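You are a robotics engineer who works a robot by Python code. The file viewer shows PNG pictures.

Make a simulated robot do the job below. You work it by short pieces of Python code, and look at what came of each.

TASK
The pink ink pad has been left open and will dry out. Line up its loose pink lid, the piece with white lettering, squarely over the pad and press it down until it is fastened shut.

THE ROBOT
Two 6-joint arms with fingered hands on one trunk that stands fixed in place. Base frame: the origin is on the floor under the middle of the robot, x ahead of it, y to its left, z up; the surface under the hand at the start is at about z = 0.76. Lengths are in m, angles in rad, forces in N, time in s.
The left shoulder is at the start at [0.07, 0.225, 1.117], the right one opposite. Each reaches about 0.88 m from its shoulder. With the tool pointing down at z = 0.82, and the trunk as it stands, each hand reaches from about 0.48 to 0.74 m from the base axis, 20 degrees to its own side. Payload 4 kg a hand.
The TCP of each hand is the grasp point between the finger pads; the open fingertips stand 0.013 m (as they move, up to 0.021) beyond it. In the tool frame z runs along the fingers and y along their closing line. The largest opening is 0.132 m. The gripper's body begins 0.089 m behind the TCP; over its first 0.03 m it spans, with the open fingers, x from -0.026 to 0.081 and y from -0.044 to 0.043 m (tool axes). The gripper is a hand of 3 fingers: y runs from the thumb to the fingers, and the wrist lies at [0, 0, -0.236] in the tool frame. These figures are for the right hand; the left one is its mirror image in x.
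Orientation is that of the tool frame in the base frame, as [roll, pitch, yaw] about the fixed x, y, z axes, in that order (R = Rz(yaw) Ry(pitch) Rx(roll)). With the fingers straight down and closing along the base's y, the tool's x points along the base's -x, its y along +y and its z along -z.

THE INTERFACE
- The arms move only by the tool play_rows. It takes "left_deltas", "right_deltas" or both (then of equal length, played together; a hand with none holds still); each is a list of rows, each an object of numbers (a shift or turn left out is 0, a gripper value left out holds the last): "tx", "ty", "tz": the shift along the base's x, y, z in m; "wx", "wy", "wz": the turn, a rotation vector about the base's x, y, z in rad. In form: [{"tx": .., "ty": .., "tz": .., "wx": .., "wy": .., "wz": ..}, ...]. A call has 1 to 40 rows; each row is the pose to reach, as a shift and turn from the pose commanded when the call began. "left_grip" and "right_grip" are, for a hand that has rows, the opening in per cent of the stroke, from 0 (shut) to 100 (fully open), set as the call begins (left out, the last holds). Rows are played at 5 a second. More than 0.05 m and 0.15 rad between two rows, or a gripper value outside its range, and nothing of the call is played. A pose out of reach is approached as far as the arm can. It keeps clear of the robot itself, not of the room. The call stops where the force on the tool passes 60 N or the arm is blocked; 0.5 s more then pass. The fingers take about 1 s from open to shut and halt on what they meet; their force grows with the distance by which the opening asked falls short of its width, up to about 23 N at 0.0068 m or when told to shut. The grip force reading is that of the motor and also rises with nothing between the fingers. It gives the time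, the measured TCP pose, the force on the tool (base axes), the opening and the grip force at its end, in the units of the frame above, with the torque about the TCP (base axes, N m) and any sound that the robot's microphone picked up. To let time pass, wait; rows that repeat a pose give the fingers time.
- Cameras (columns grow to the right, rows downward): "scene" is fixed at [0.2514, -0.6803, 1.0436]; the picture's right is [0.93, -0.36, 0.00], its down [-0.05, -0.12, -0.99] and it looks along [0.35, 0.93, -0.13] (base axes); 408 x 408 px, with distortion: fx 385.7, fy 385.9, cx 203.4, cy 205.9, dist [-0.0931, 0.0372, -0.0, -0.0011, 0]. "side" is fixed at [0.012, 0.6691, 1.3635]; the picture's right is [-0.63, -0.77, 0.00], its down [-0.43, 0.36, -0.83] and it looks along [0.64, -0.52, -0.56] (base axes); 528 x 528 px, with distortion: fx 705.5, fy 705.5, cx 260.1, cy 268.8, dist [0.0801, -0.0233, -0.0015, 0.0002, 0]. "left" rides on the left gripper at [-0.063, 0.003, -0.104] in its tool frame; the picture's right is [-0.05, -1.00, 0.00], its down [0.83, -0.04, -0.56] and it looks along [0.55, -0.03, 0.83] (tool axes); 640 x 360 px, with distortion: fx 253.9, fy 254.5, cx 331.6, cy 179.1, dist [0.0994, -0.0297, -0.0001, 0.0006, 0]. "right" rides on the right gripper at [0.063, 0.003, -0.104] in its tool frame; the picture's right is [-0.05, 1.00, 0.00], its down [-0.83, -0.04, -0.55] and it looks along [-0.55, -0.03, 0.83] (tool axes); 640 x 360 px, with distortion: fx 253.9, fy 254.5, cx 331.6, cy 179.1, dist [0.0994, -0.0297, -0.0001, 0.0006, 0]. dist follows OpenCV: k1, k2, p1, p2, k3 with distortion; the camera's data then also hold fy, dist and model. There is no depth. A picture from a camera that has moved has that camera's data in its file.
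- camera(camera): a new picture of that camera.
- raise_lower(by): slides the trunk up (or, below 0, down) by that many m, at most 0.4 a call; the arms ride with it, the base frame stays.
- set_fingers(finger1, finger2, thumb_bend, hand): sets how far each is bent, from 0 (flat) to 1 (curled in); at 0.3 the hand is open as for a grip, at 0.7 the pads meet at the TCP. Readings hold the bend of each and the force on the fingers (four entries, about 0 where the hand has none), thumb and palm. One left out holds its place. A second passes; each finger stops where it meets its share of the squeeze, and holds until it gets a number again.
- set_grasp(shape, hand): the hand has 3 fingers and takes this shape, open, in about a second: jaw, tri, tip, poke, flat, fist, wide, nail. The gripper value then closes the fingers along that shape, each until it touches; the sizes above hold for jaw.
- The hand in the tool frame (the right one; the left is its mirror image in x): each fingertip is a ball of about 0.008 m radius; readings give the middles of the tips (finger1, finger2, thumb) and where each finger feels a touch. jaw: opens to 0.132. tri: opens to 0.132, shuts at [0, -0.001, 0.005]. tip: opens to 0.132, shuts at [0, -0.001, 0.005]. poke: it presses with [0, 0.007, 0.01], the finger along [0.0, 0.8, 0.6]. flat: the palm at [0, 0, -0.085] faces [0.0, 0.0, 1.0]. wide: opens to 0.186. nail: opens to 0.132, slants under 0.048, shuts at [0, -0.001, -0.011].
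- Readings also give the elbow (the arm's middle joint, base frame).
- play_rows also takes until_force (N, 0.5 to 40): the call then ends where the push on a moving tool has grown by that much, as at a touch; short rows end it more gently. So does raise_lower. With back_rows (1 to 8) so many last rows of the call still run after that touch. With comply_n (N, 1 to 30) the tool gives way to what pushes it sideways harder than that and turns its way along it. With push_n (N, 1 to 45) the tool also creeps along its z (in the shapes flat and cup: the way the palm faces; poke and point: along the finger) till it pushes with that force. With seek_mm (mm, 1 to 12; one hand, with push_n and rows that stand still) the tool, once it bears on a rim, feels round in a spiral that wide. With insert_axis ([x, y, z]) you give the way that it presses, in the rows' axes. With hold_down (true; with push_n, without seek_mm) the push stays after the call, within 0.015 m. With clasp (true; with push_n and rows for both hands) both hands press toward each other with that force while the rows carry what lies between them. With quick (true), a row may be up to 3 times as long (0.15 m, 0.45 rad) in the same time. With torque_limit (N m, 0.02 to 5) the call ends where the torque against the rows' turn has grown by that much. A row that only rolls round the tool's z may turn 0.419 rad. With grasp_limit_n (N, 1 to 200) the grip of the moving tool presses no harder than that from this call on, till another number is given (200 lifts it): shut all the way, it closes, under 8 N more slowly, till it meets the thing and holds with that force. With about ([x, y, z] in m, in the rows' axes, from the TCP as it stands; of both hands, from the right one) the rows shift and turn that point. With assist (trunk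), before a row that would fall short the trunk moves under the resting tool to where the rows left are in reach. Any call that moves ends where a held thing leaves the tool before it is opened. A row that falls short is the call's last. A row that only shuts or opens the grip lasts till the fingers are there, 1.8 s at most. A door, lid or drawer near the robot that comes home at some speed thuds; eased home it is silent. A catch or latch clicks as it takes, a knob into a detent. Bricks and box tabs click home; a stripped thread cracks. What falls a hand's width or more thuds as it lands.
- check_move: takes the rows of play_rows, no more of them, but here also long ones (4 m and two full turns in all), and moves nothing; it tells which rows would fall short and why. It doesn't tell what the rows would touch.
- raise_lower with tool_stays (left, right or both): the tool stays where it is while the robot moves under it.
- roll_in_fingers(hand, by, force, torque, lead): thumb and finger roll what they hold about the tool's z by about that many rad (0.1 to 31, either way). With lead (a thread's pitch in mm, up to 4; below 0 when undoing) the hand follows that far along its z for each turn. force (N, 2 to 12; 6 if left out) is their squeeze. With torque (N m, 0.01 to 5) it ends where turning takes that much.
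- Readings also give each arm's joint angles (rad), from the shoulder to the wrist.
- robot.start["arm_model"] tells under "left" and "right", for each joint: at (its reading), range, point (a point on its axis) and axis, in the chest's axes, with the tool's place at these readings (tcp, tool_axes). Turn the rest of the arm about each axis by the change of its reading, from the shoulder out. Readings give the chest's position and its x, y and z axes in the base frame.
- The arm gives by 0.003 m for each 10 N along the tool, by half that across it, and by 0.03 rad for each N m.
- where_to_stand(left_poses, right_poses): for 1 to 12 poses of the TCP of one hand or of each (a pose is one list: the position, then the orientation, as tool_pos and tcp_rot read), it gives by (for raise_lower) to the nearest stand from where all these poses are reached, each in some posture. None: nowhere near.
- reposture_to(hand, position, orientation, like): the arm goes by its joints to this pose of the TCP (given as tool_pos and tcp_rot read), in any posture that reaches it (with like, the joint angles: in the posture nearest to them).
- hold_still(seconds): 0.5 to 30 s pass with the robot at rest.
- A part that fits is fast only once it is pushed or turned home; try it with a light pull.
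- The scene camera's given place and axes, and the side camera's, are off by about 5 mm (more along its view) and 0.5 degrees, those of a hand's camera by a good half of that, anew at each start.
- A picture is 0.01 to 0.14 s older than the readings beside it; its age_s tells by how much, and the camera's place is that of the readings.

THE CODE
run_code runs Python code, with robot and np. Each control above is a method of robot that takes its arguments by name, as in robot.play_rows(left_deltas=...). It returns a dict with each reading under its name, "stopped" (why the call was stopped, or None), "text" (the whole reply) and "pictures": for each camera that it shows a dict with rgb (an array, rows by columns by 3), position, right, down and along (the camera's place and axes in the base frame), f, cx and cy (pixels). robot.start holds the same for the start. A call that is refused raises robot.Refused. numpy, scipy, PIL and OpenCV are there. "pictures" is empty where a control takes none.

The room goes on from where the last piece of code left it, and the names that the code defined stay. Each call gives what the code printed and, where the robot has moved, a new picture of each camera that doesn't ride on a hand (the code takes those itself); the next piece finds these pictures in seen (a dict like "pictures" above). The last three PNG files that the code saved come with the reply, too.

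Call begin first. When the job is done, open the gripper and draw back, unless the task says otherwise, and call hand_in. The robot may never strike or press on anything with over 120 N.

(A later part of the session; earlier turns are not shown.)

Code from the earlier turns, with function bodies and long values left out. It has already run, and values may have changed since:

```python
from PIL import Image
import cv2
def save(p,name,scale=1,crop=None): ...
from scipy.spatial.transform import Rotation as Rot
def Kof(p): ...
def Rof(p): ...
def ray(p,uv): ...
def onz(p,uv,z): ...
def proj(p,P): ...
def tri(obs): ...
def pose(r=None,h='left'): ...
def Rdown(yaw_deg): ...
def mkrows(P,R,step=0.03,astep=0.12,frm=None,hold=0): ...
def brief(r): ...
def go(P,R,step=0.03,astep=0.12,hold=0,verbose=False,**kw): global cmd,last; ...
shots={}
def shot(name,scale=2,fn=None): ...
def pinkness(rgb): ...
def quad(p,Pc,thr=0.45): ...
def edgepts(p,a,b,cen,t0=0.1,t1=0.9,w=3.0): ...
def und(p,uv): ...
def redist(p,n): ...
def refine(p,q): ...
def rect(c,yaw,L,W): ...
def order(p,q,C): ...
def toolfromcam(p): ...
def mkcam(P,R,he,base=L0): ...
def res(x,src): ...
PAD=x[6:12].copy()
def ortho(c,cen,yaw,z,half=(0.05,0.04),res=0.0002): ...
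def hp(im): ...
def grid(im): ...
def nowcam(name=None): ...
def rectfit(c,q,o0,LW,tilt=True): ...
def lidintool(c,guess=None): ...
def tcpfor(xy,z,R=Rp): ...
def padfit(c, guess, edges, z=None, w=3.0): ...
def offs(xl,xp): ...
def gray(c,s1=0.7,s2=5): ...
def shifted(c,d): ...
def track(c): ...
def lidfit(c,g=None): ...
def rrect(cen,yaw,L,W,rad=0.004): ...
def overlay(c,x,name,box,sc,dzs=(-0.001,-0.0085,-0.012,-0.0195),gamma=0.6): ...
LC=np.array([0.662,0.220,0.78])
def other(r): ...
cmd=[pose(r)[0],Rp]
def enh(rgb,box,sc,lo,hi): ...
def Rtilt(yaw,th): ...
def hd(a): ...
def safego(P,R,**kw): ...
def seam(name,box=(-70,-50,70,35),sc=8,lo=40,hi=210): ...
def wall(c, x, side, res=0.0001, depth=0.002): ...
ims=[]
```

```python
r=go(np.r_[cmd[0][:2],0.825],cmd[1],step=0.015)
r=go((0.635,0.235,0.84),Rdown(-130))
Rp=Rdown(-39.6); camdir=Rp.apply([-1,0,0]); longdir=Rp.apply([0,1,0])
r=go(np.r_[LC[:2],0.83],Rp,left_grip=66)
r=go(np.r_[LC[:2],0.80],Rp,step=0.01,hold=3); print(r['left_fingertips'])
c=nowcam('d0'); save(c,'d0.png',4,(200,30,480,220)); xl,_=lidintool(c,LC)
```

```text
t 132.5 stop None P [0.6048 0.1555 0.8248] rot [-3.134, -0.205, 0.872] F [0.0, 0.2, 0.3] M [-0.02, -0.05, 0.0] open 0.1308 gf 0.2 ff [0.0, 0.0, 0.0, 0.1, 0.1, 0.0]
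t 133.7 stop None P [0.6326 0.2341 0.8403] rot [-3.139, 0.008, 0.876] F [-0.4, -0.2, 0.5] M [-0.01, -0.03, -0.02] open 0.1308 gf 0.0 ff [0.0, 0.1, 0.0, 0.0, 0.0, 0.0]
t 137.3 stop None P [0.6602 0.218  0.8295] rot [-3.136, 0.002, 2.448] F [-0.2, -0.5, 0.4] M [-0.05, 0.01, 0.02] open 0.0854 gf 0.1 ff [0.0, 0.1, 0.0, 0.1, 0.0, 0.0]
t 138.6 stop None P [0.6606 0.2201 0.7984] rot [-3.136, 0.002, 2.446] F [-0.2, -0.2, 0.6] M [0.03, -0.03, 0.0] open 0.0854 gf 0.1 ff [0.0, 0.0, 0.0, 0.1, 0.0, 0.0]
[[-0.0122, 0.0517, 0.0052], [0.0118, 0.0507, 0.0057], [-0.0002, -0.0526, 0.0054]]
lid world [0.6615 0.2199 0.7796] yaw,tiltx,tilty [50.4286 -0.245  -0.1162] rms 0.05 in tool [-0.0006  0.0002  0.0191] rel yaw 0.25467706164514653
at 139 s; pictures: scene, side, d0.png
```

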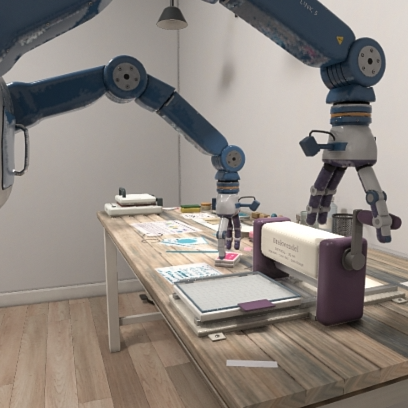

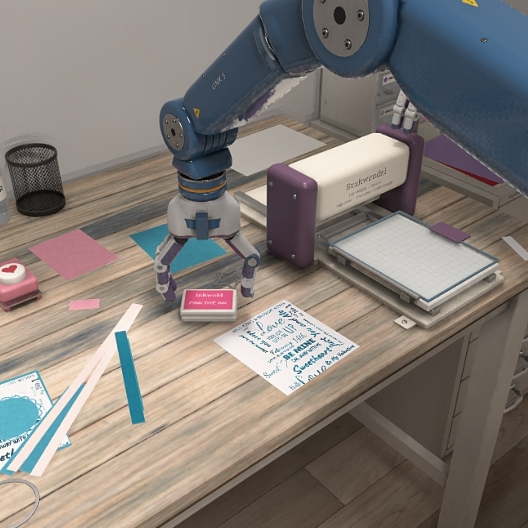

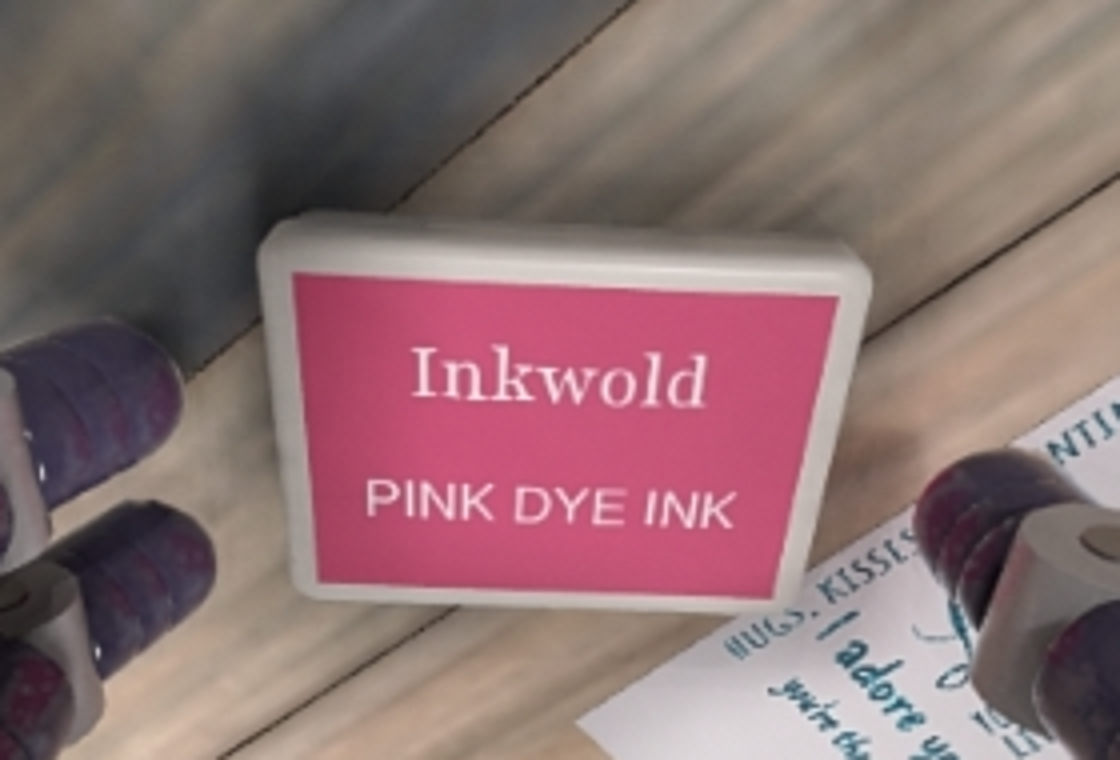

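```python
Rp=Rdown(-39.4)
r=go(cmd[0]+[0,0,-0.018]+0.0005*camdir+0.0005*longdir,Rp,step=0.005,hold=2)
r=go(cmd[0],Rp,hold=3,left_grip=58); print(r['left_fingertips'],r.get('left_touch'))
c=nowcam('d1'); lidintool(c,LC)
r=go(cmd[0],Rp,hold=5,left_grip=53); print(r['left_fingertips'],r.get('left_touch'))
c=nowcam('d2'); save(c,'d2.png',4,(200,30,480,220)); xl,_=lidintool(c,LC)
s=robot.camera(camera='side')['pictures']['side']; save(s,'s.png',10,(165,280,255,340))
```

```text
t 139.9 stop None P [0.6622 0.2198 0.7812] rot [-3.136, 0.001, 2.457] F [-1.1, -0.3, 0.1] M [-0.01, -0.01, -0.01] open 0.0854 gf 0.0 ff [0.0, 0.1, 0.0, 0.0, 0.0, 0.0]
t 141.3 stop None P [0.6622 0.2198 0.7813] rot [-3.136, 0.003, 2.455] F [-0.3, -0.7, -0.3] M [0.0, 0.03, 0.0] open 0.076 gf 0.0 ff [0.0, 0.0, 0.1, 0.0, 0.0, 0.0]
[[-0.0113, 0.0454, 0.0054], [0.0121, 0.0455, 0.0043], [-0.0004, -0.047, 0.0033]] None
lid world [0.6621 0.2195 0.7799] yaw,tiltx,tilty [50.2035 -0.2436 -0.2719] rms 0.02 in tool [-0.     -0.0004  0.0022] rel yaw -0.4632790681576946
t 142.9 stop None P [0.6622 0.2198 0.7814] rot [-3.136, 0.003, 2.455] F [0.4, 0.3, 0.6] M [-0.01, -0.02, 0.04] open 0.0713 gf 5.2 ff [2.4, 2.3, 0.0, 0.0, 4.7, 0.0]
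[[-0.0114, 0.0428, 0.0046], [0.012, 0.0439, 0.0048], [-0.0003, -0.0452, 0.0045]] [[-0.0111, 0.0371, 0.0051], [0.0119, 0.0365, 0.0045], [-0.0003, -0.0378, 0.004]]
lid world [0.6621 0.2195 0.7798] yaw,tiltx,tilty [50.1999 -0.2416 -0.2242] rms 0.01 in tool [-0.     -0.0004  0.0023] rel yaw -0.4670347189486151
at 143 s; pictures: scene, side, d2.png, s.png
```

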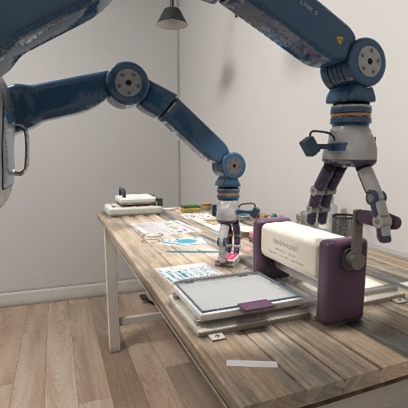

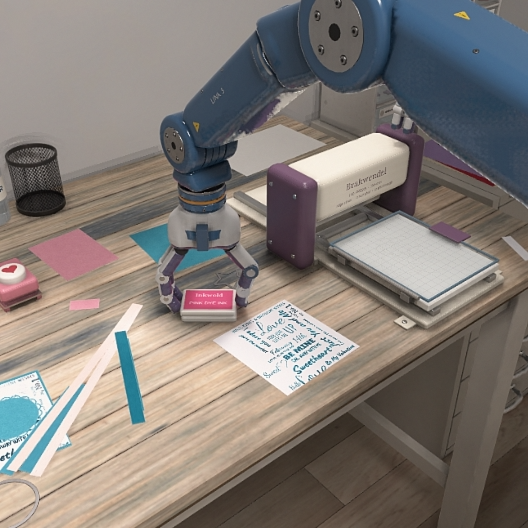

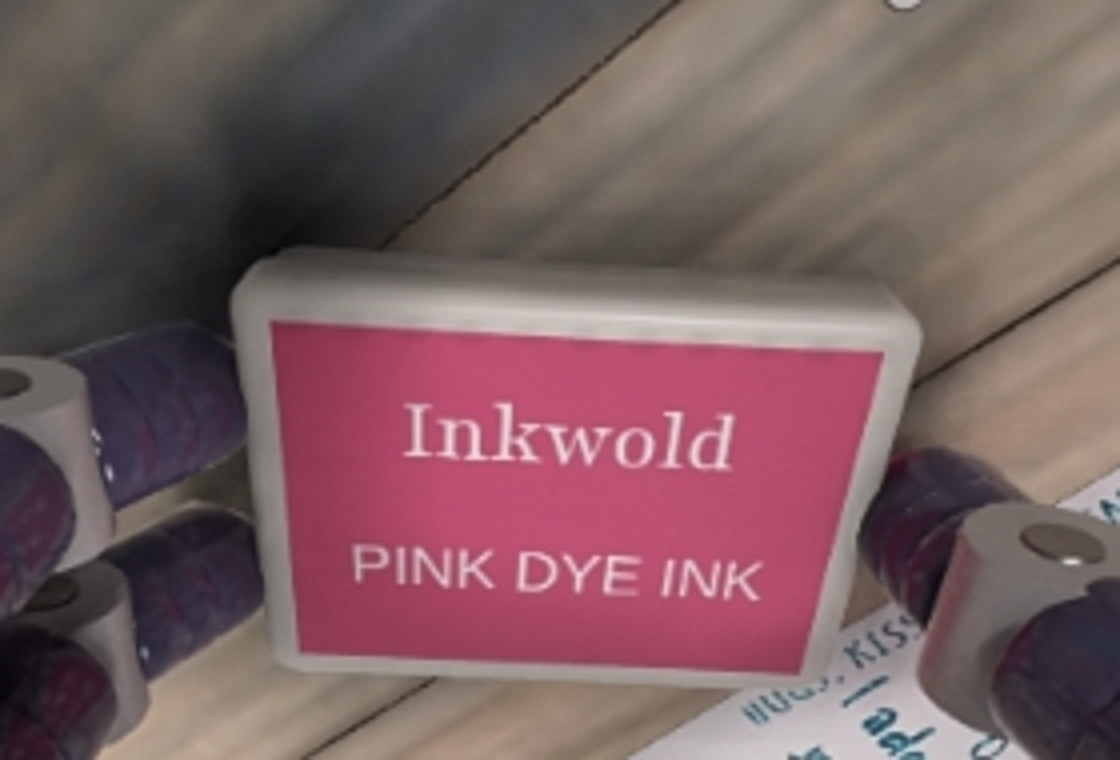

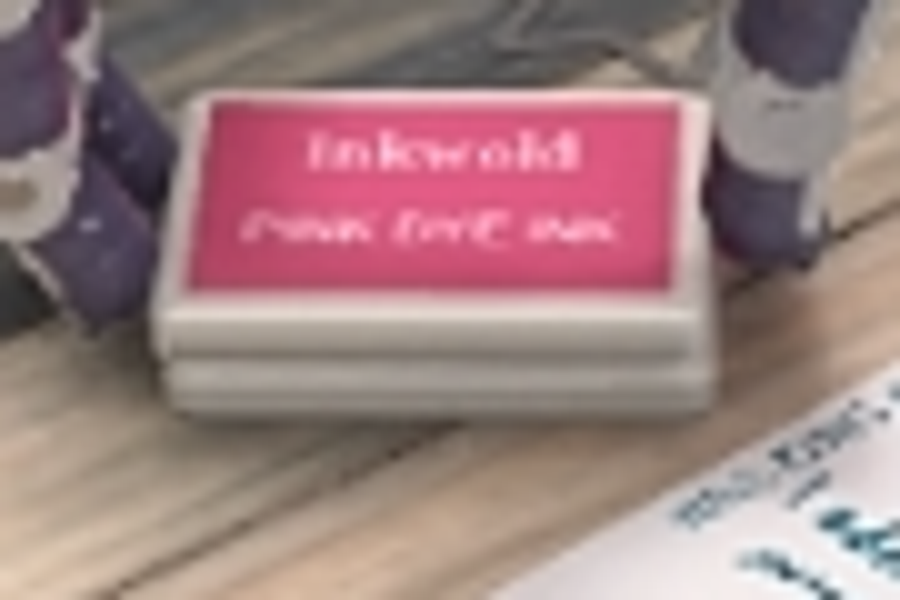

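```python
Pg=cmd[0].copy()
r0=robot.hold_still(seconds=1.5); print(r0['left_mean force'] if 'left_mean force' in r0 else r0['left_contact_force'])
r=go(Pg+[0,0,0.006],Rp,step=0.001,hold=4); print(r.get('left_mean force'),r.get('left_touch')); other(r)
c=nowcam('d3'); save(c,'d3.png',4,(200,30,480,220)); xl,_=lidintool(c,LC+[0,0,0.006])
s=robot.camera(camera='side')['pictures']['side']; save(s,'s.png',10,(165,275,255,340))
s=robot.camera(camera='scene')['pictures']['scene']; save(s,'sc.png',14,(195,230,265,280))
```

```text
[-0.11, -0.07, 0.37]
t 146.7 stop None P [0.6604 0.2184 0.7889] rot [-3.136, 0.003, 2.455] F [-0.5, 0.2, -0.1] M [0.01, 0.04, 0.01] open 0.0712 gf 4.5 ff [2.5, 2.5, 0.1, 0.0, 5.0, 0.0]
[0.04, 0.11, -0.58] [[-0.0113, 0.0369, 0.0047], [0.0115, 0.0372, 0.005], [-0.0002, -0.0376, 0.0042]]
[]
lid world [0.6608 0.2191 0.7857] yaw,tiltx,tilty [50.2289 -0.1881 -0.2476] rms 0.02 in tool [-0.0001 -0.0002  0.0026] rel yaw -0.4803091647149181
at 147 s; pictures: scene, side, d3.png, s.png, sc.png
```

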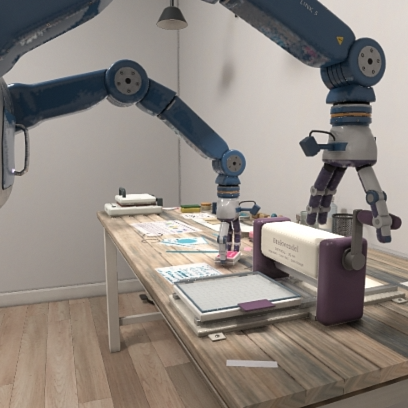

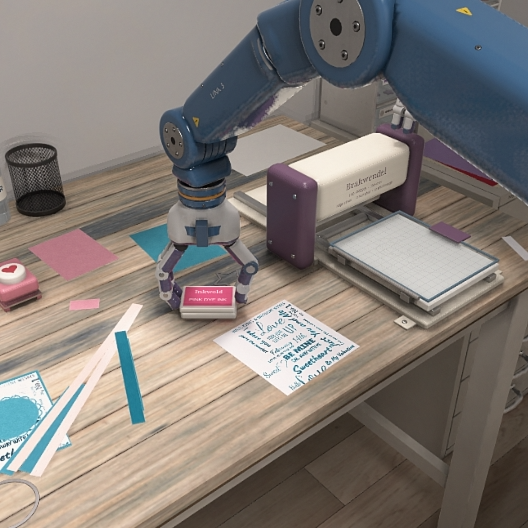

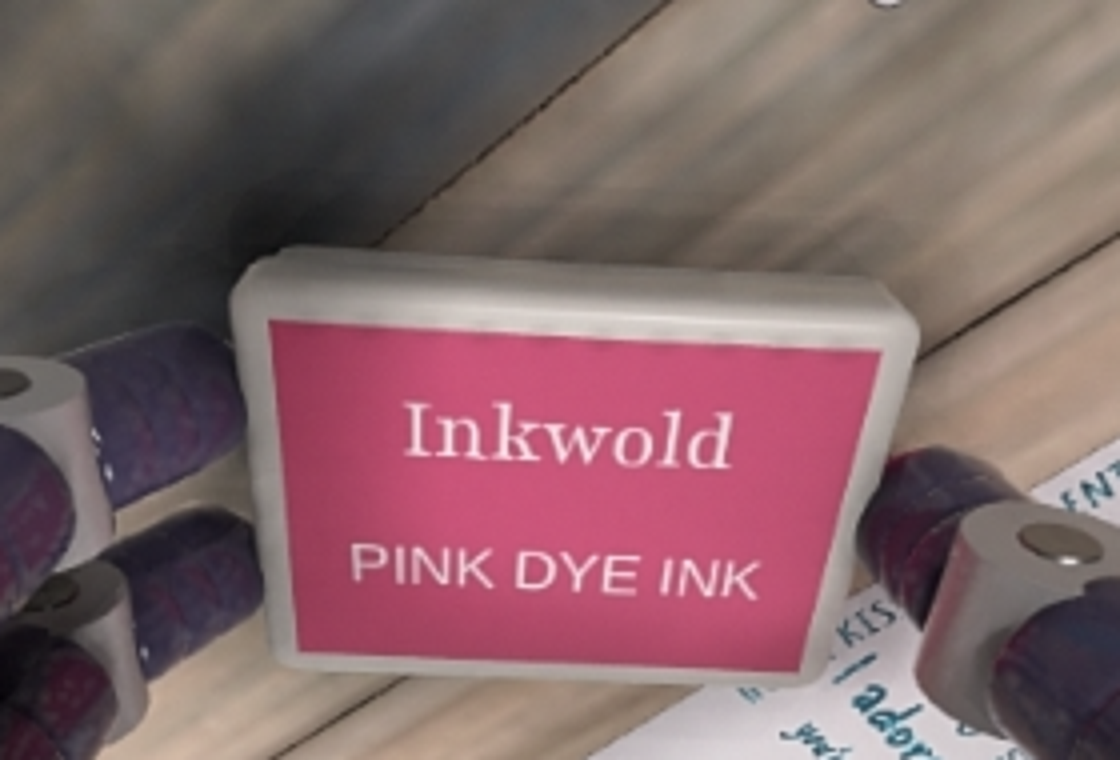

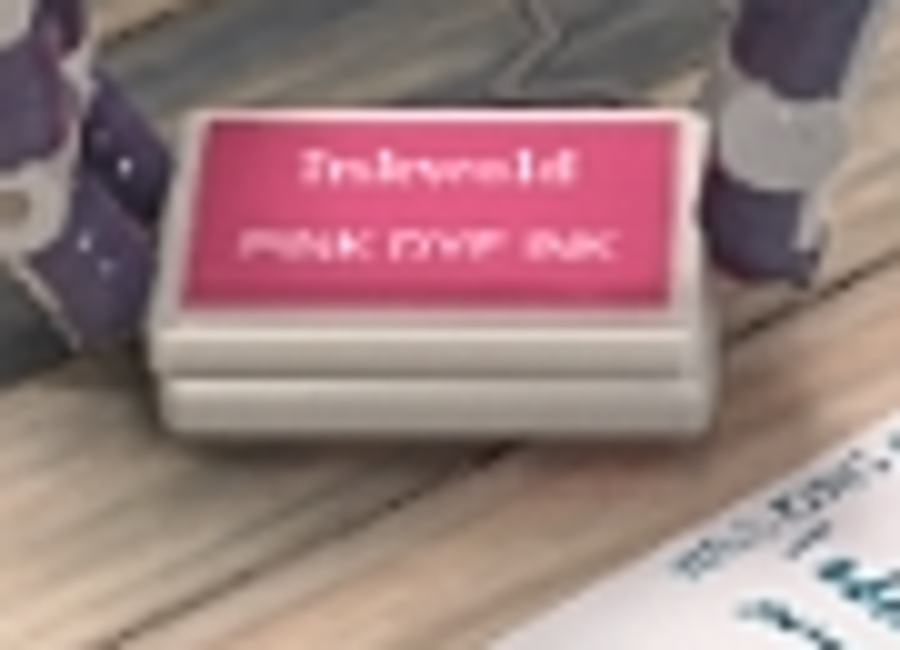

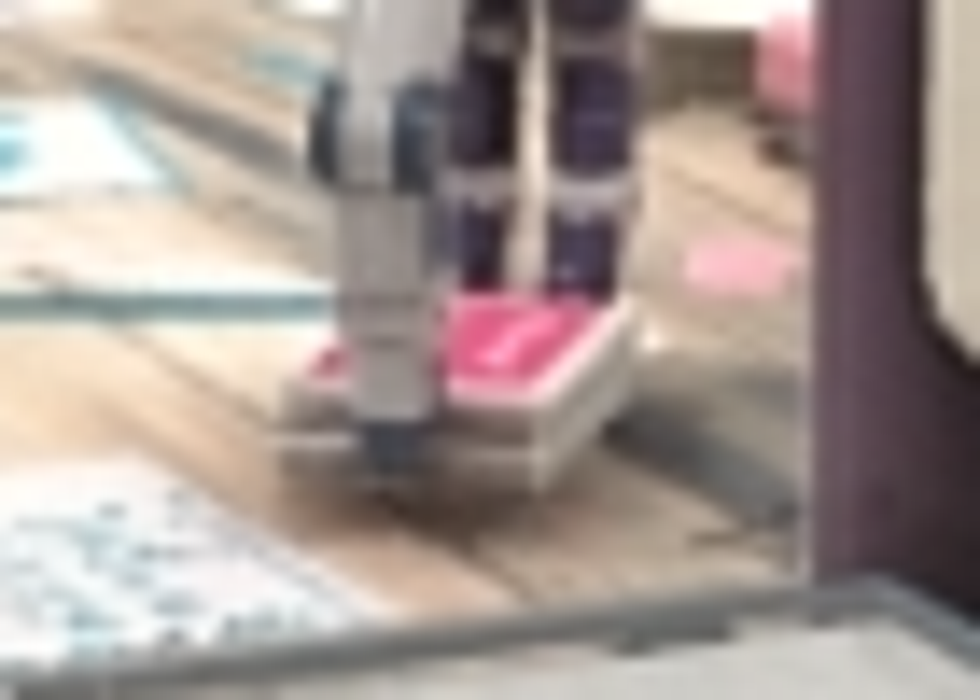

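```python
s1=robot.camera(camera='side')['pictures']['side']
r=robot.hold_still(seconds=5); last=r; brief(r); print(r.get('left_mean force'),r.get('left_touch'))
s2=robot.camera(camera='side')['pictures']['side']
for s in (s1,s2): print(np.asarray(s['rgb'],float)[304:324,190:228,1].mean(1).round(0))
r=go(Pg+[0,0,-0.003],Rp,step=0.001,until_force=2.0); other(r)
r=go(cmd[0],Rp,hold=3,left_grip=64)
c=nowcam('d4'); save(c,'d4.png',4,(200,30,480,220)); xl,_=lidintool(c,LC)
s=robot.camera(camera='side')['pictures']['side']; save(s,'s.png',10,(165,280,255,340))
print(np.asarray(s['rgb'],float)[304:324,190:228,1].mean(1).round(0))
```

```text
t 151.7 stop None P [0.6604 0.2184 0.7888] rot [-3.136, 0.003, 2.455] F [-0.2, 0.3, -1.4] M [-0.01, 0.03, 0.0] open 0.0712 gf 5.0 ff [2.5, 2.5, 0.0, 0.0, 5.0, 0.0]
[-0.08, -0.04, -0.34] [[-0.0111, 0.0371, 0.0052], [0.0123, 0.0369, 0.0052], [-0.0002, -0.0377, 0.0054]]
[ 71. 103. 160. 167. 210. 174. 163. 146. 124. 181. 169. 152. 142. 140.
  95.  58.  57.  69.  86.  98.]
[ 74. 105. 168. 180. 210. 175. 164. 147. 125. 172. 169. 154. 143. 141.
  97.  58.  56.  68.  85.  97.]
STOPPED: stopped in row 9 (left hand): the force on the tool changed by as much as was asked; the commanded pose now lies on the row's line, as far along as the tool got
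t 153.9 stop stopped in row 9 (left hand): the force on the tool changed by as much as was asked; the commanded pose now lies on the row's line, as far along as the tool got P [0.6615 0.2202 0.7816] rot [-3.136, 0.003, 2.455] F [-0.1, 0.4, 1.8] M [-0.01, 0.0, -0.02] open 0.0712 gf 5.1 ff [2.6, 2.5, 0.0, 0.1, 5.0, 0.0]
["stopped in row 9 (left hand): the force on the tool changed by as much as was asked; the commanded pose now lies on the row's line, as far along as the tool got"]
t 155.0 stop None P [0.6618 0.2204 0.7817] rot [-3.141, -0.003, 2.457] F [-0.2, 0.4, 0.1] M [-0.02, 0.0, -0.03] open 0.0835 gf 0.0 ff [0.0, 0.0, 0.0, 0.0, 0.0, 0.0]
lid world [0.6612 0.2195 0.7804] yaw,tiltx,tilty [50.2291 -0.1665 -0.0267] rms 0.02 in tool [-0.0003 -0.0003  0.0023] rel yaw -0.5247344933826005
[ 86.  84.  74.  69.  79. 153. 166. 202. 170. 154. 134. 109. 191. 153.
 137. 127. 133.  83.  84.  92.]
at 155 s; pictures: scene, side, d4.png, s.png
```

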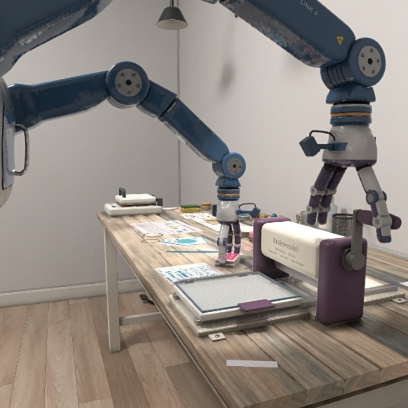

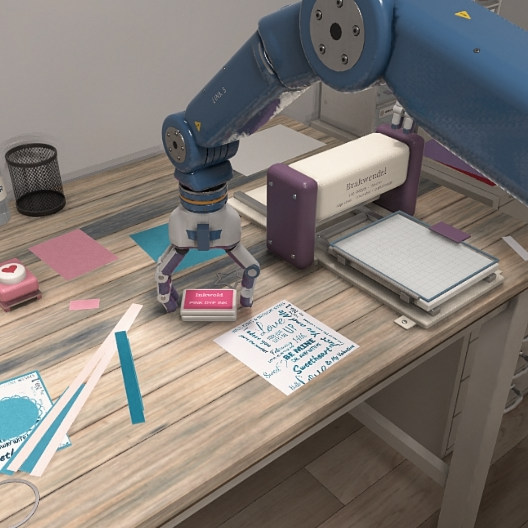

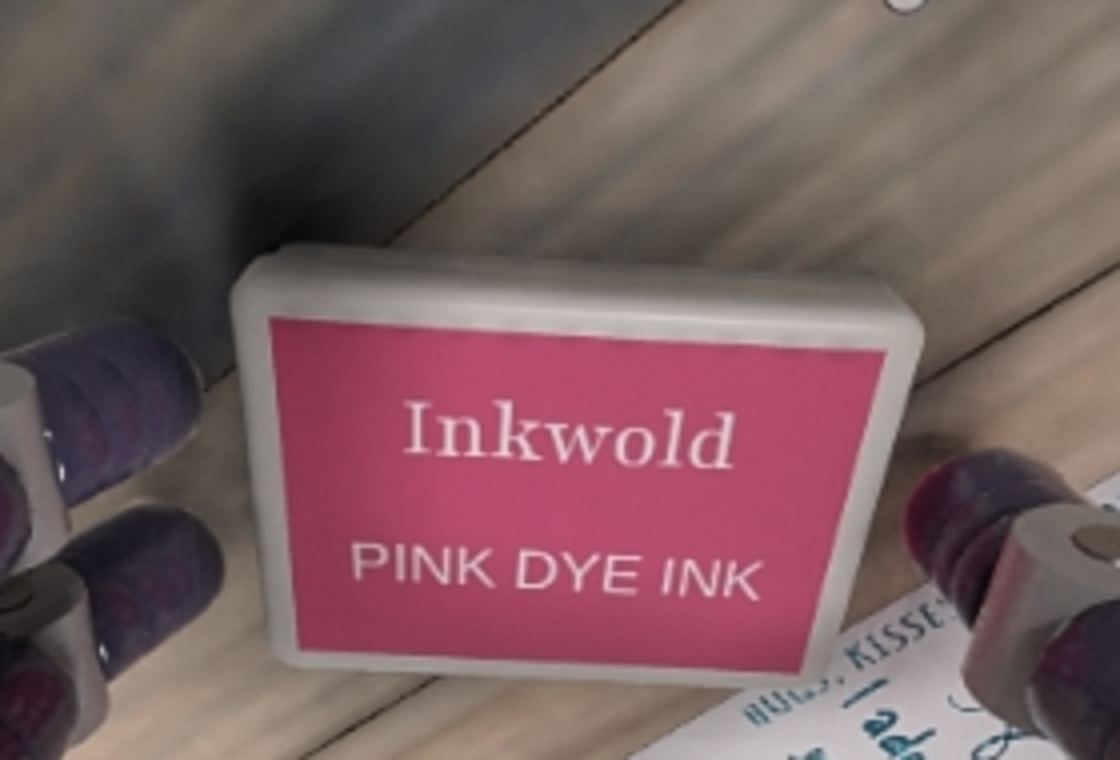

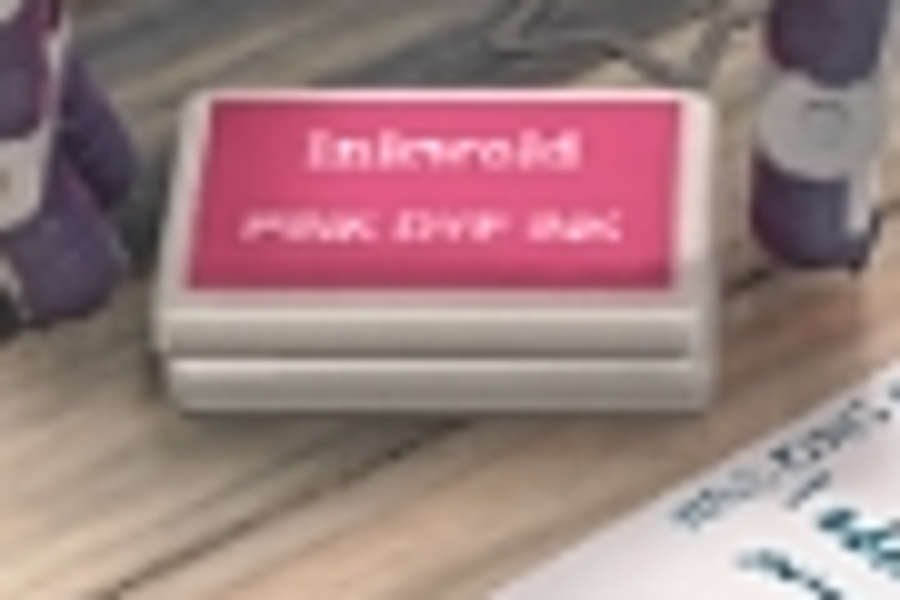

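```python
r=go(cmd[0]+[0,0,-0.0062],Rp,step=0.0015,until_force=2.5); 
r=go(cmd[0],Rp,hold=3,left_grip=57)
c=nowcam('e0'); lidintool(c,LC)
r=go(cmd[0],Rp,hold=6,left_grip=50); print(r['left_fingertips'],r.get('left_touch')); other(r)
c=nowcam('e1'); save(c,'e1.png',4,(200,30,480,220)); lidintool(c,LC)
s=robot.camera(camera='side')['pictures']['side']; save(s,'s.png',10,(165,280,255,340))
r=go(cmd[0],Rp,hold=3,left_grip=64)
c=nowcam('e2'); lidintool(c,LC)
s=robot.camera(camera='side')['pictures']['side']; save(s,'s2.png',10,(165,280,255,340))
```

```text
t 156.4 stop None P [0.6627 0.221  0.7761] rot [-3.141, -0.003, 2.457] F [0.0, 0.3, 0.2] M [-0.01, 0.01, 0.02] open 0.084 gf 0.1 ff [0.1, 0.0, 0.1, 0.0, 0.0, 0.0]
t 158.3 stop None P [0.6627 0.2211 0.7761] rot [3.14, -0.003, 2.457] F [0.7, 0.3, 0.2] M [0.02, 0.03, 0.0] open 0.0726 gf 0.9 ff [0.4, 0.1, 0.0, 0.0, 0.4, 0.0]
lid world [0.6622 0.2191 0.7813] yaw,tiltx,tilty [50.2735  1.1871 -0.2977] rms 0.04 in tool [-0.001  -0.0014 -0.0049] rel yaw -0.4711499783561297
t 160.1 stop None P [0.6627 0.2211 0.7762] rot [-3.141, -0.003, 2.458] F [0.5, -1.3, -1.1] M [0.01, -0.01, 0.02] open 0.0688 gf 9.4 ff [4.9, 5.0, 0.2, 0.1, 9.9, 0.0]
[[-0.0119, 0.0413, 0.0047], [0.0117, 0.0415, 0.005], [0.0002, -0.0454, 0.0042]] [[-0.0112, 0.0359, 0.0036], [0.0122, 0.0365, 0.0044], [0.0008, -0.0391, 0.004]]
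[]
lid world [0.6619 0.2191 0.7822] yaw,tiltx,tilty [50.4748 -0.363  -1.2252] rms 0.04 in tool [-0.0008 -0.0015 -0.0057] rel yaw -0.298870728989651
t 161.7 stop None P [0.6627 0.221  0.7763] rot [-3.141, -0.003, 2.457] F [-0.3, 0.1, -0.8] M [0.01, -0.01, -0.03] open 0.0822 gf 0.1 ff [0.0, 0.0, 0.0, 0.1, 0.0, 0.1]
lid world [0.6616 0.2187 0.7805] yaw,tiltx,tilty [50.3986 -0.2733  0.087 ] rms 0.03 in tool [-0.0008 -0.002  -0.0039] rel yaw -0.3432295734681421
at 162 s; pictures: scene, side, e1.png, s.png, s2.png
```

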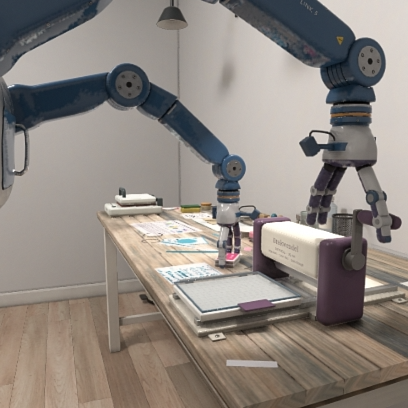

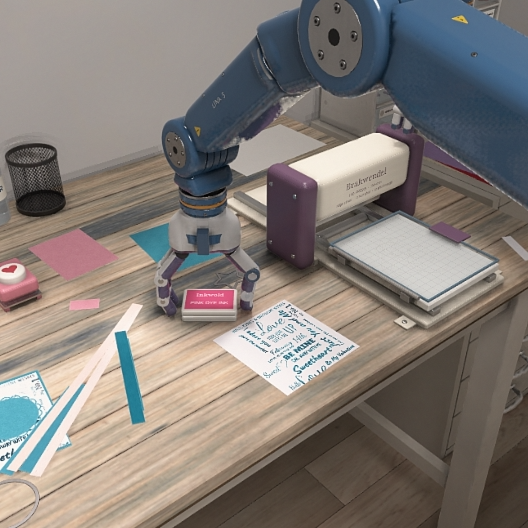

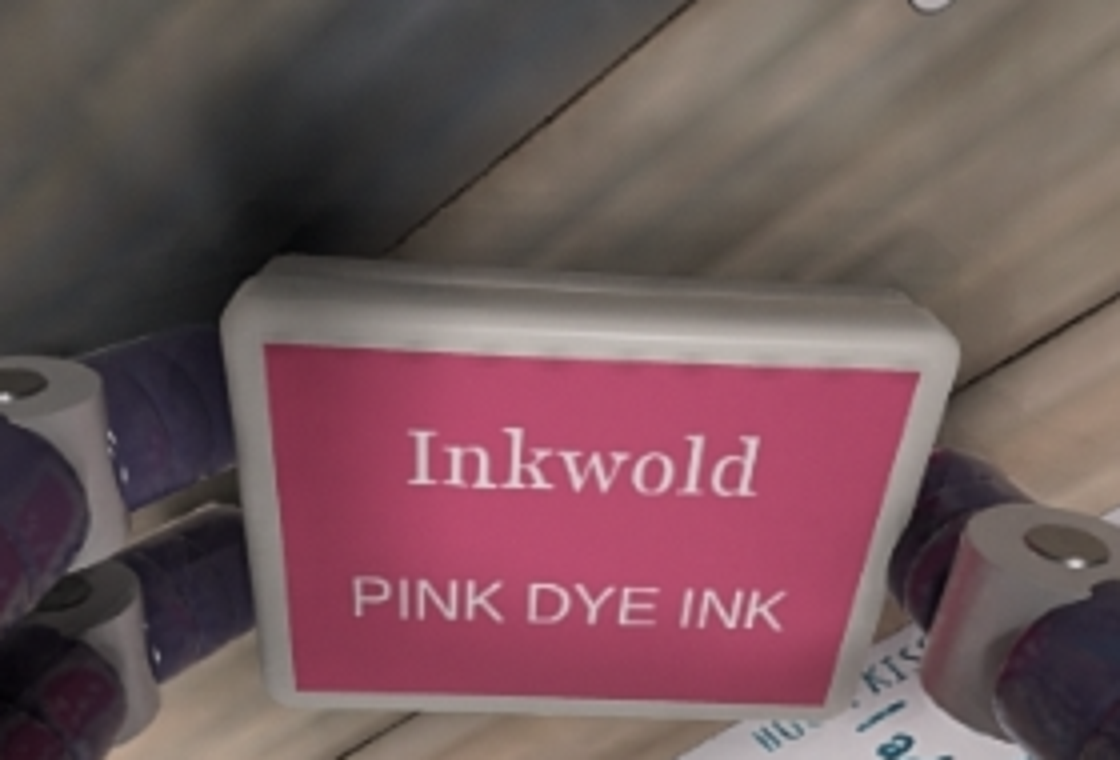

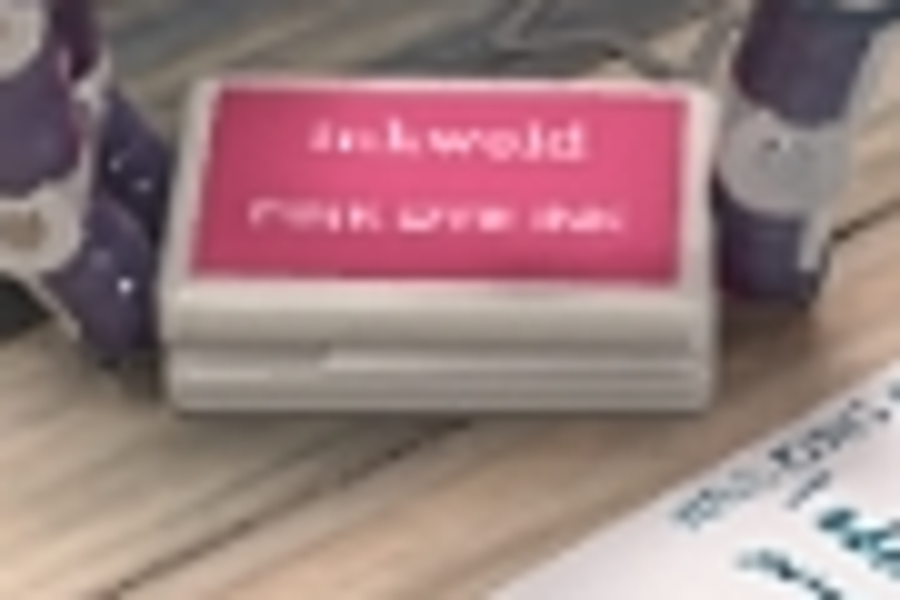

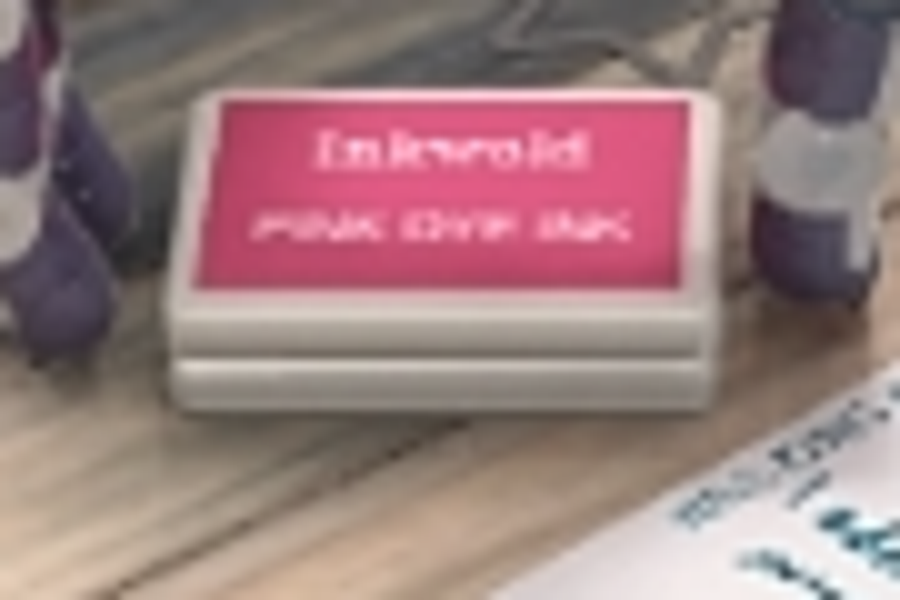

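```python
r=go(cmd[0]+[0,0,0.0052]-0.0012*longdir+0.0006*camdir,Rp,step=0.002,hold=2)
r=go(cmd[0],Rp,hold=3,left_grip=58)
c=nowcam('f0'); lidintool(c,LC)
r=go(cmd[0],Rp,hold=5,left_grip=53); print(r['left_fingertips'],r.get('left_touch'))
c=nowcam('f1'); lidintool(c,LC)
Pg=cmd[0].copy()
r=go(Pg+[0,0,0.007],Rp,step=0.001,hold=4); print(r.get('left_mean force'),r.get('left_touch')); other(r)
c=nowcam('f2'); save(c,'f2.png',4,(200,30,480,220)); xl,_=lidintool(c,LC+[0,0,0.006])
s=robot.camera(camera='side')['pictures']['side']; save(s,'s.png',10,(165,275,255,340))
s=robot.camera(camera='scene')['pictures']['scene']; save(s,'sc.png',14,(195,230,265,280))
```

```text
t 162.8 stop None P [0.6607 0.2192 0.7823] rot [3.14, -0.003, 2.458] F [-0.3, 0.1, 0.3] M [0.01, 0.02, -0.02] open 0.0822 gf 0.0 ff [0.1, 0.0, 0.0, 0.0, 0.1, 0.1]
t 164.5 stop None P [0.6608 0.2192 0.7823] rot [-3.141, -0.003, 2.457] F [-0.5, 0.2, 0.7] M [0.01, -0.03, -0.02] open 0.0729 gf 0.8 ff [0.7, 0.8, 0.0, 0.0, 1.4, 0.0]
lid world [0.6606 0.2177 0.781 ] yaw,tiltx,tilty [50.5437 -0.1136 -0.0142] rms 0.01 in tool [-0.0004 -0.0007  0.0007] rel yaw -0.21804126006772975
t 166.2 stop None P [0.6607 0.2191 0.7822] rot [-3.141, -0.003, 2.457] F [-0.3, -0.4, -0.1] M [0.0, 0.01, -0.02] open 0.0714 gf 3.8 ff [2.0, 2.1, 0.0, 0.0, 4.0, 0.0]
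[[-0.0112, 0.0437, 0.0055], [0.0122, 0.0437, 0.005], [0.0004, -0.0453, 0.004]] [[-0.0109, 0.037, 0.0048], [0.0121, 0.0361, 0.0047], [-0.0001, -0.0376, 0.0038]]
lid world [0.6608 0.2179 0.7811] yaw,tiltx,tilty [50.6038 -0.1737  0.012 ] rms 0.03 in tool [-0.0004 -0.0004  0.0006] rel yaw -0.1558211280832767
t 168.7 stop None P [0.6619 0.2181 0.787 ] rot [-3.141, -0.003, 2.457] F [0.4, 0.2, 0.3] M [0.04, 0.02, -0.01] open 0.0714 gf 4.7 ff [2.0, 2.4, 0.0, 0.0, 4.4, 0.1]
[0.21, 0.23, -0.15] [[-0.0112, 0.0374, 0.0048], [0.0122, 0.0367, 0.0053], [0.0003, -0.038, 0.0039]]
[]
lid world [0.6616 0.2178 0.7861] yaw,tiltx,tilty [50.6769 -0.5181 -0.0499] rms 0.02 in tool [-0.0004 -0.0005  0.0008] rel yaw -0.11319451478492672
at 169 s; pictures: scene, side, f2.png, s.png, sc.png
```

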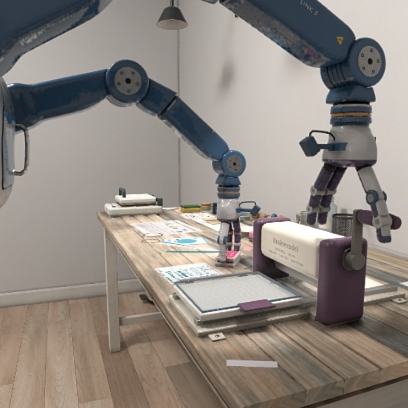

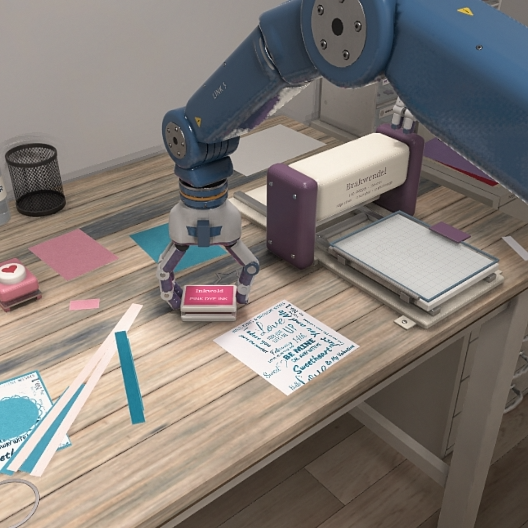

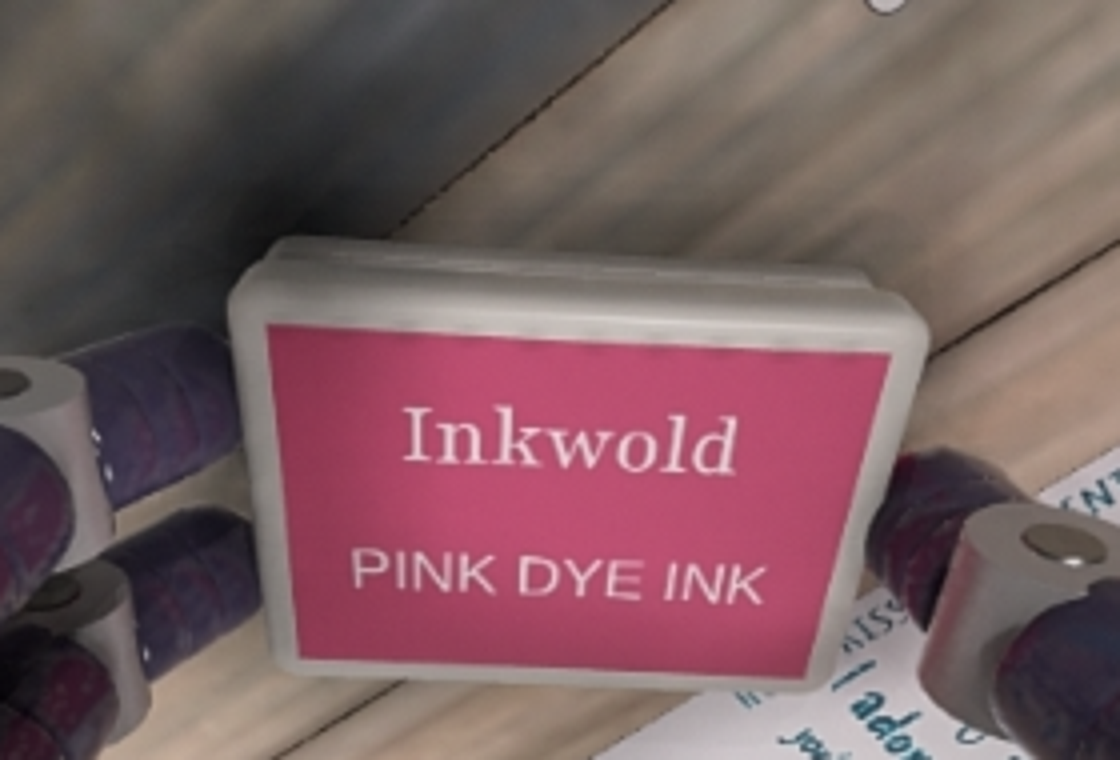

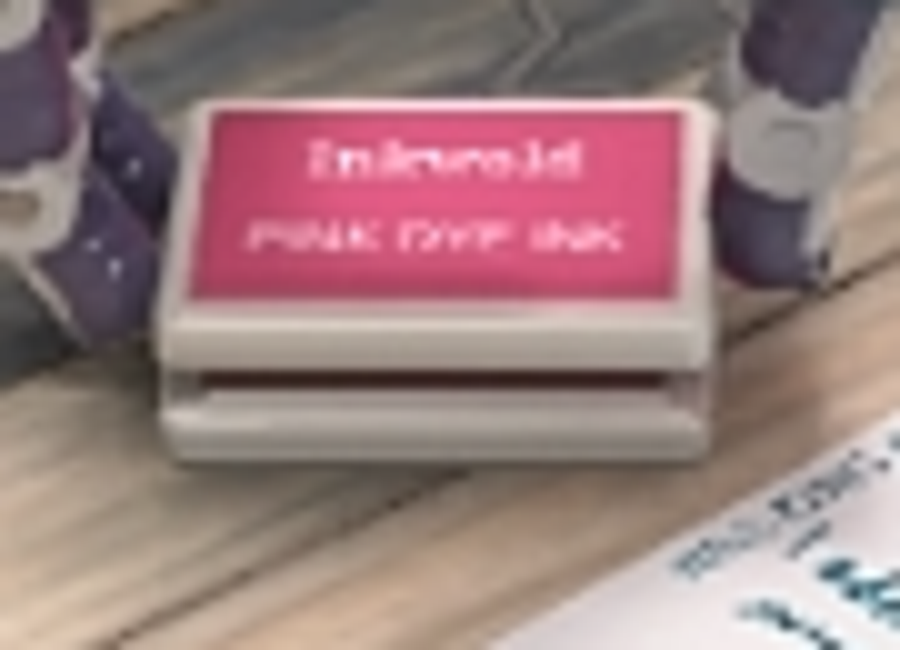

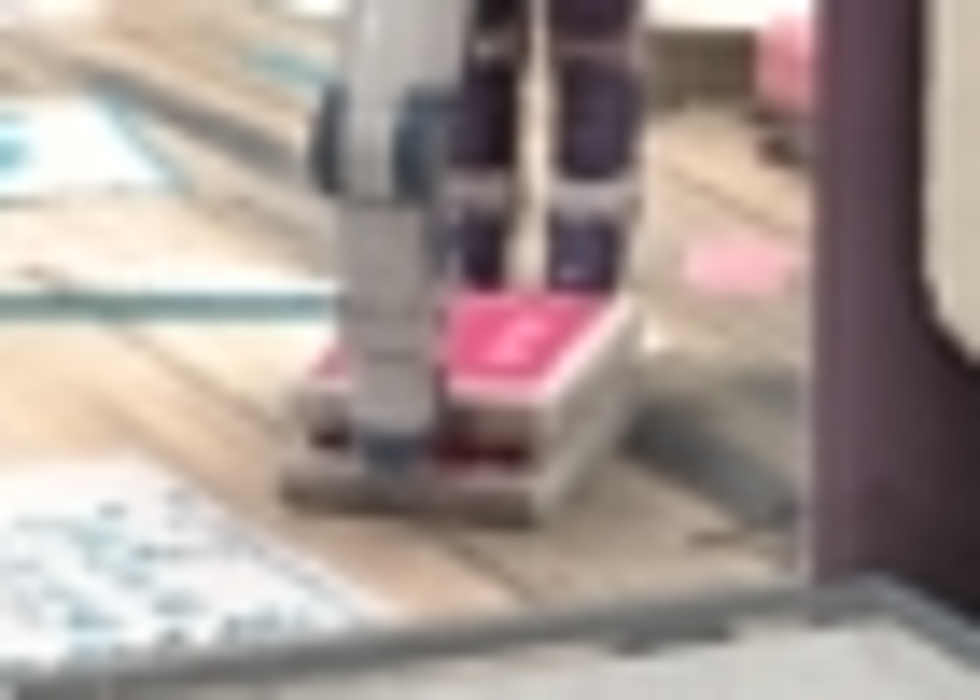

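```python
r=go(Pg+[0,0,0.016],Rp,step=0.004)
r=go(Pg+[0,0,0.016]-0.02*camdir,Rp,step=0.005,hold=3)
c=nowcam('h0'); save(c,'h0.png',3,(160,0,520,260)); xl,_=lidintool(c,c['tool'][0])
g=np.r_[xl[:2]+0.0192*camdir[:2],xl[2]-0.0225,xl[3]]
print(proj(c,rect(g[:3],g[3],*PAD[4:])))
xp=padfit(c,g,[(0,3,0.65,0.95),(1,2,0.65,0.95),(2,3,0.1,0.9)]); offs(xl,xp)
```

```text
t 169.6 stop None P [0.6605 0.2176 0.7952] rot [3.14, -0.003, 2.458] F [0.1, 0.3, -0.4] M [-0.01, 0.02, -0.02] open 0.0714 gf 4.7 ff [1.9, 2.5, 0.0, 0.1, 4.5, 0.0]
t 171.1 stop None P [0.6442 0.2324 0.7975] rot [-3.141, -0.001, 2.457] F [-0.1, -0.8, -0.2] M [0.03, 0.02, 0.0] open 0.0714 gf 4.0 ff [2.0, 2.4, 0.0, 0.1, 4.4, 0.0]
lid world [0.6447 0.2319 0.7966] yaw,tiltx,tilty [50.658  -0.63    0.0122] rms 0.03 in tool [-0.0004 -0.0004  0.0008] rel yaw -0.09725750153402167
[[281.3683 138.489 ]
 [397.047  143.8731]
 [415.4872  62.2782]
 [275.5129  54.5809]]
pad [0.6607 0.2201 0.7734] yaw 50.46333213676798 rms mm 0.038
  lid-pad mm: along long -1.09 toward cam -19.84 z 23.25 yaw 0.19
at 171 s; pictures: scene, side, h0.png
```

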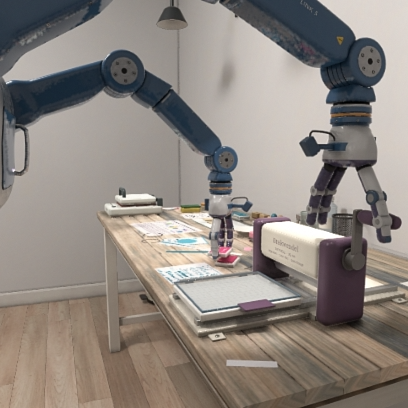

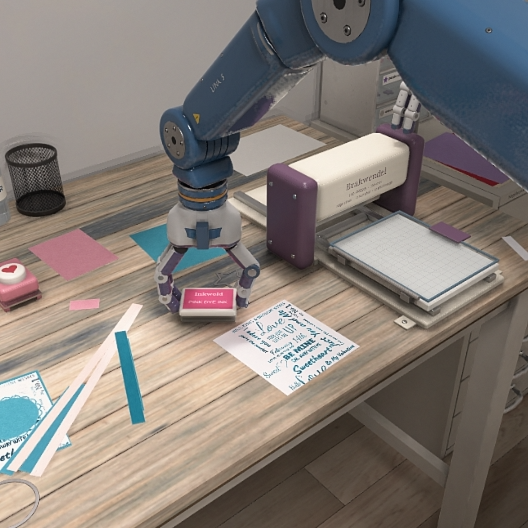

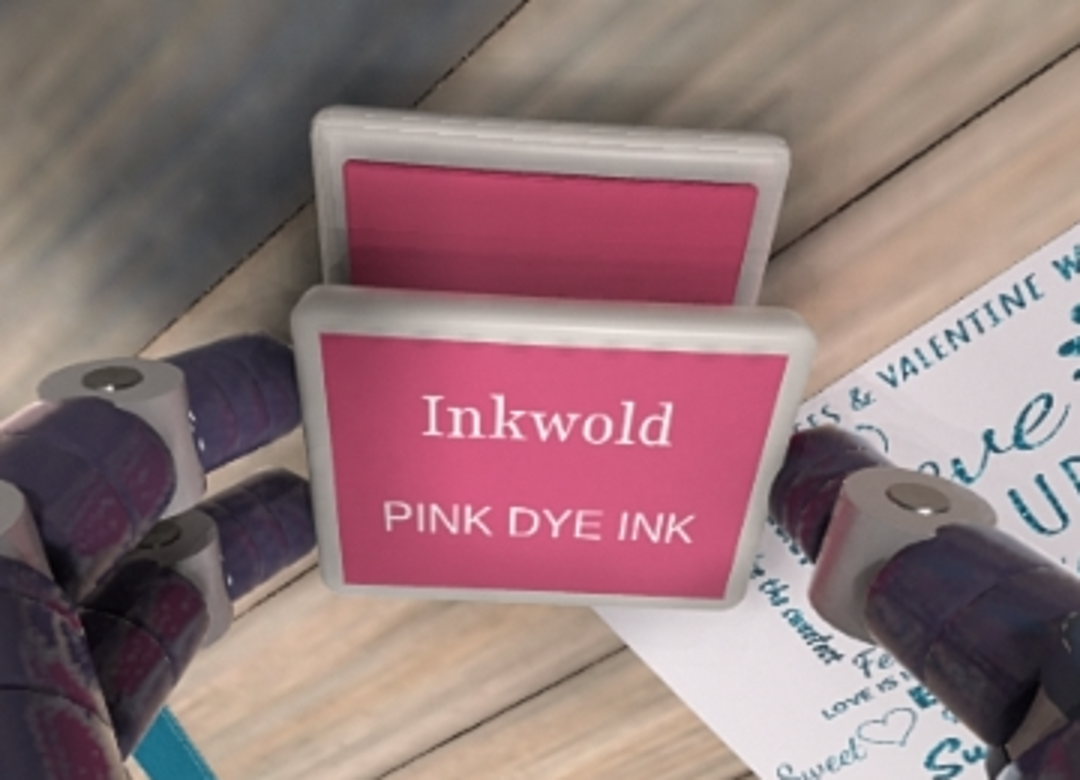

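```python
ref=shots['h0']; refpad=xp.copy(); zt=refpad[2]-0.0131
mask=np.zeros((360,640),bool); mask[4:28,120:560]=1; mask[4:90,120:235]=1; mask[4:125,445:560]=1; mask[215:290,290:400]=1
vv,uu=np.nonzero(mask); sel=np.arange(0,len(uu),2); uv0=np.c_[uu,vv][sel]
Pw=onz(ref,uv0,zt); G0=gray(ref)[uv0[:,1],uv0[:,0]]
mask_ref=mask.copy(); mask[4:75,120:560]=1
Rq=Rot.from_rotvec(np.radians(0.4)*longdir+np.radians(-0.19)*np.array([0,0,1]))*Rp
d=refpad[:3]-xl[:3]
r=go(cmd[0]+[d[0],d[1],-0.006],Rq,step=0.005,hold=3)
def meas(name):
    c=nowcam(name); ct=track(c); xl,_=lidintool(ct,ct['tool'][0]); offs(xl,refpad); return xl
xl=meas('h1')
d=refpad[:3]-xl[:3]
r=go(cmd[0]+[d[0],d[1],d[2]+0.0115],Rq,step=0.002,hold=3)
xl=meas('h2'); save(shots['h2'],'h2.png',4,(200,30,480,220))
s=robot.camera(camera='side')['pictures']['side']; save(s,'s.png',10,(165,275,255,340))
```

```text
t 172.8 stop None P [0.6625 0.22   0.7913] rot [3.141, -0.004, 2.448] F [1.0, -0.1, -0.3] M [0.0, 0.04, 0.02] open 0.0714 gf 4.3 ff [2.1, 2.4, 0.0, 0.0, 4.4, 0.0]
track corr [-0.0004  0.0004 -0.0007  0.0008  0.0004  0.0004] rms 0.0167 sig 0.0925
lid world [0.6617 0.2201 0.7902] yaw,tiltx,tilty [50.1946 -0.4603 -0.0173] rms 0.02 in tool [-0.0004 -0.0004  0.0008] rel yaw -0.09251390364076273
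  lid-pad mm: along long 0.68 toward cam 0.73 z 16.78 yaw -0.27
t 174.2 stop None P [0.6605 0.2199 0.7859] rot [3.141, -0.004, 2.448] F [1.0, -0.7, -0.1] M [-0.03, -0.01, -0.02] open 0.0714 gf 4.7 ff [1.9, 2.4, 0.0, 0.1, 4.4, 0.0]
track corr [ 0.0006  0.0006  0.0001  0.0016  0.0008 -0.0003] rms 0.016 sig 0.0925
lid world [0.6611 0.2201 0.7856] yaw,tiltx,tilty [50.1571 -0.4071 -0.0576] rms 0.02 in tool [-0.0004 -0.0004  0.0008] rel yaw -0.09316044357339553
  lid-pad mm: along long 0.26 toward cam 0.25 z 12.19 yaw -0.31
at 174 s; pictures: scene, side, h2.png, s.png
```

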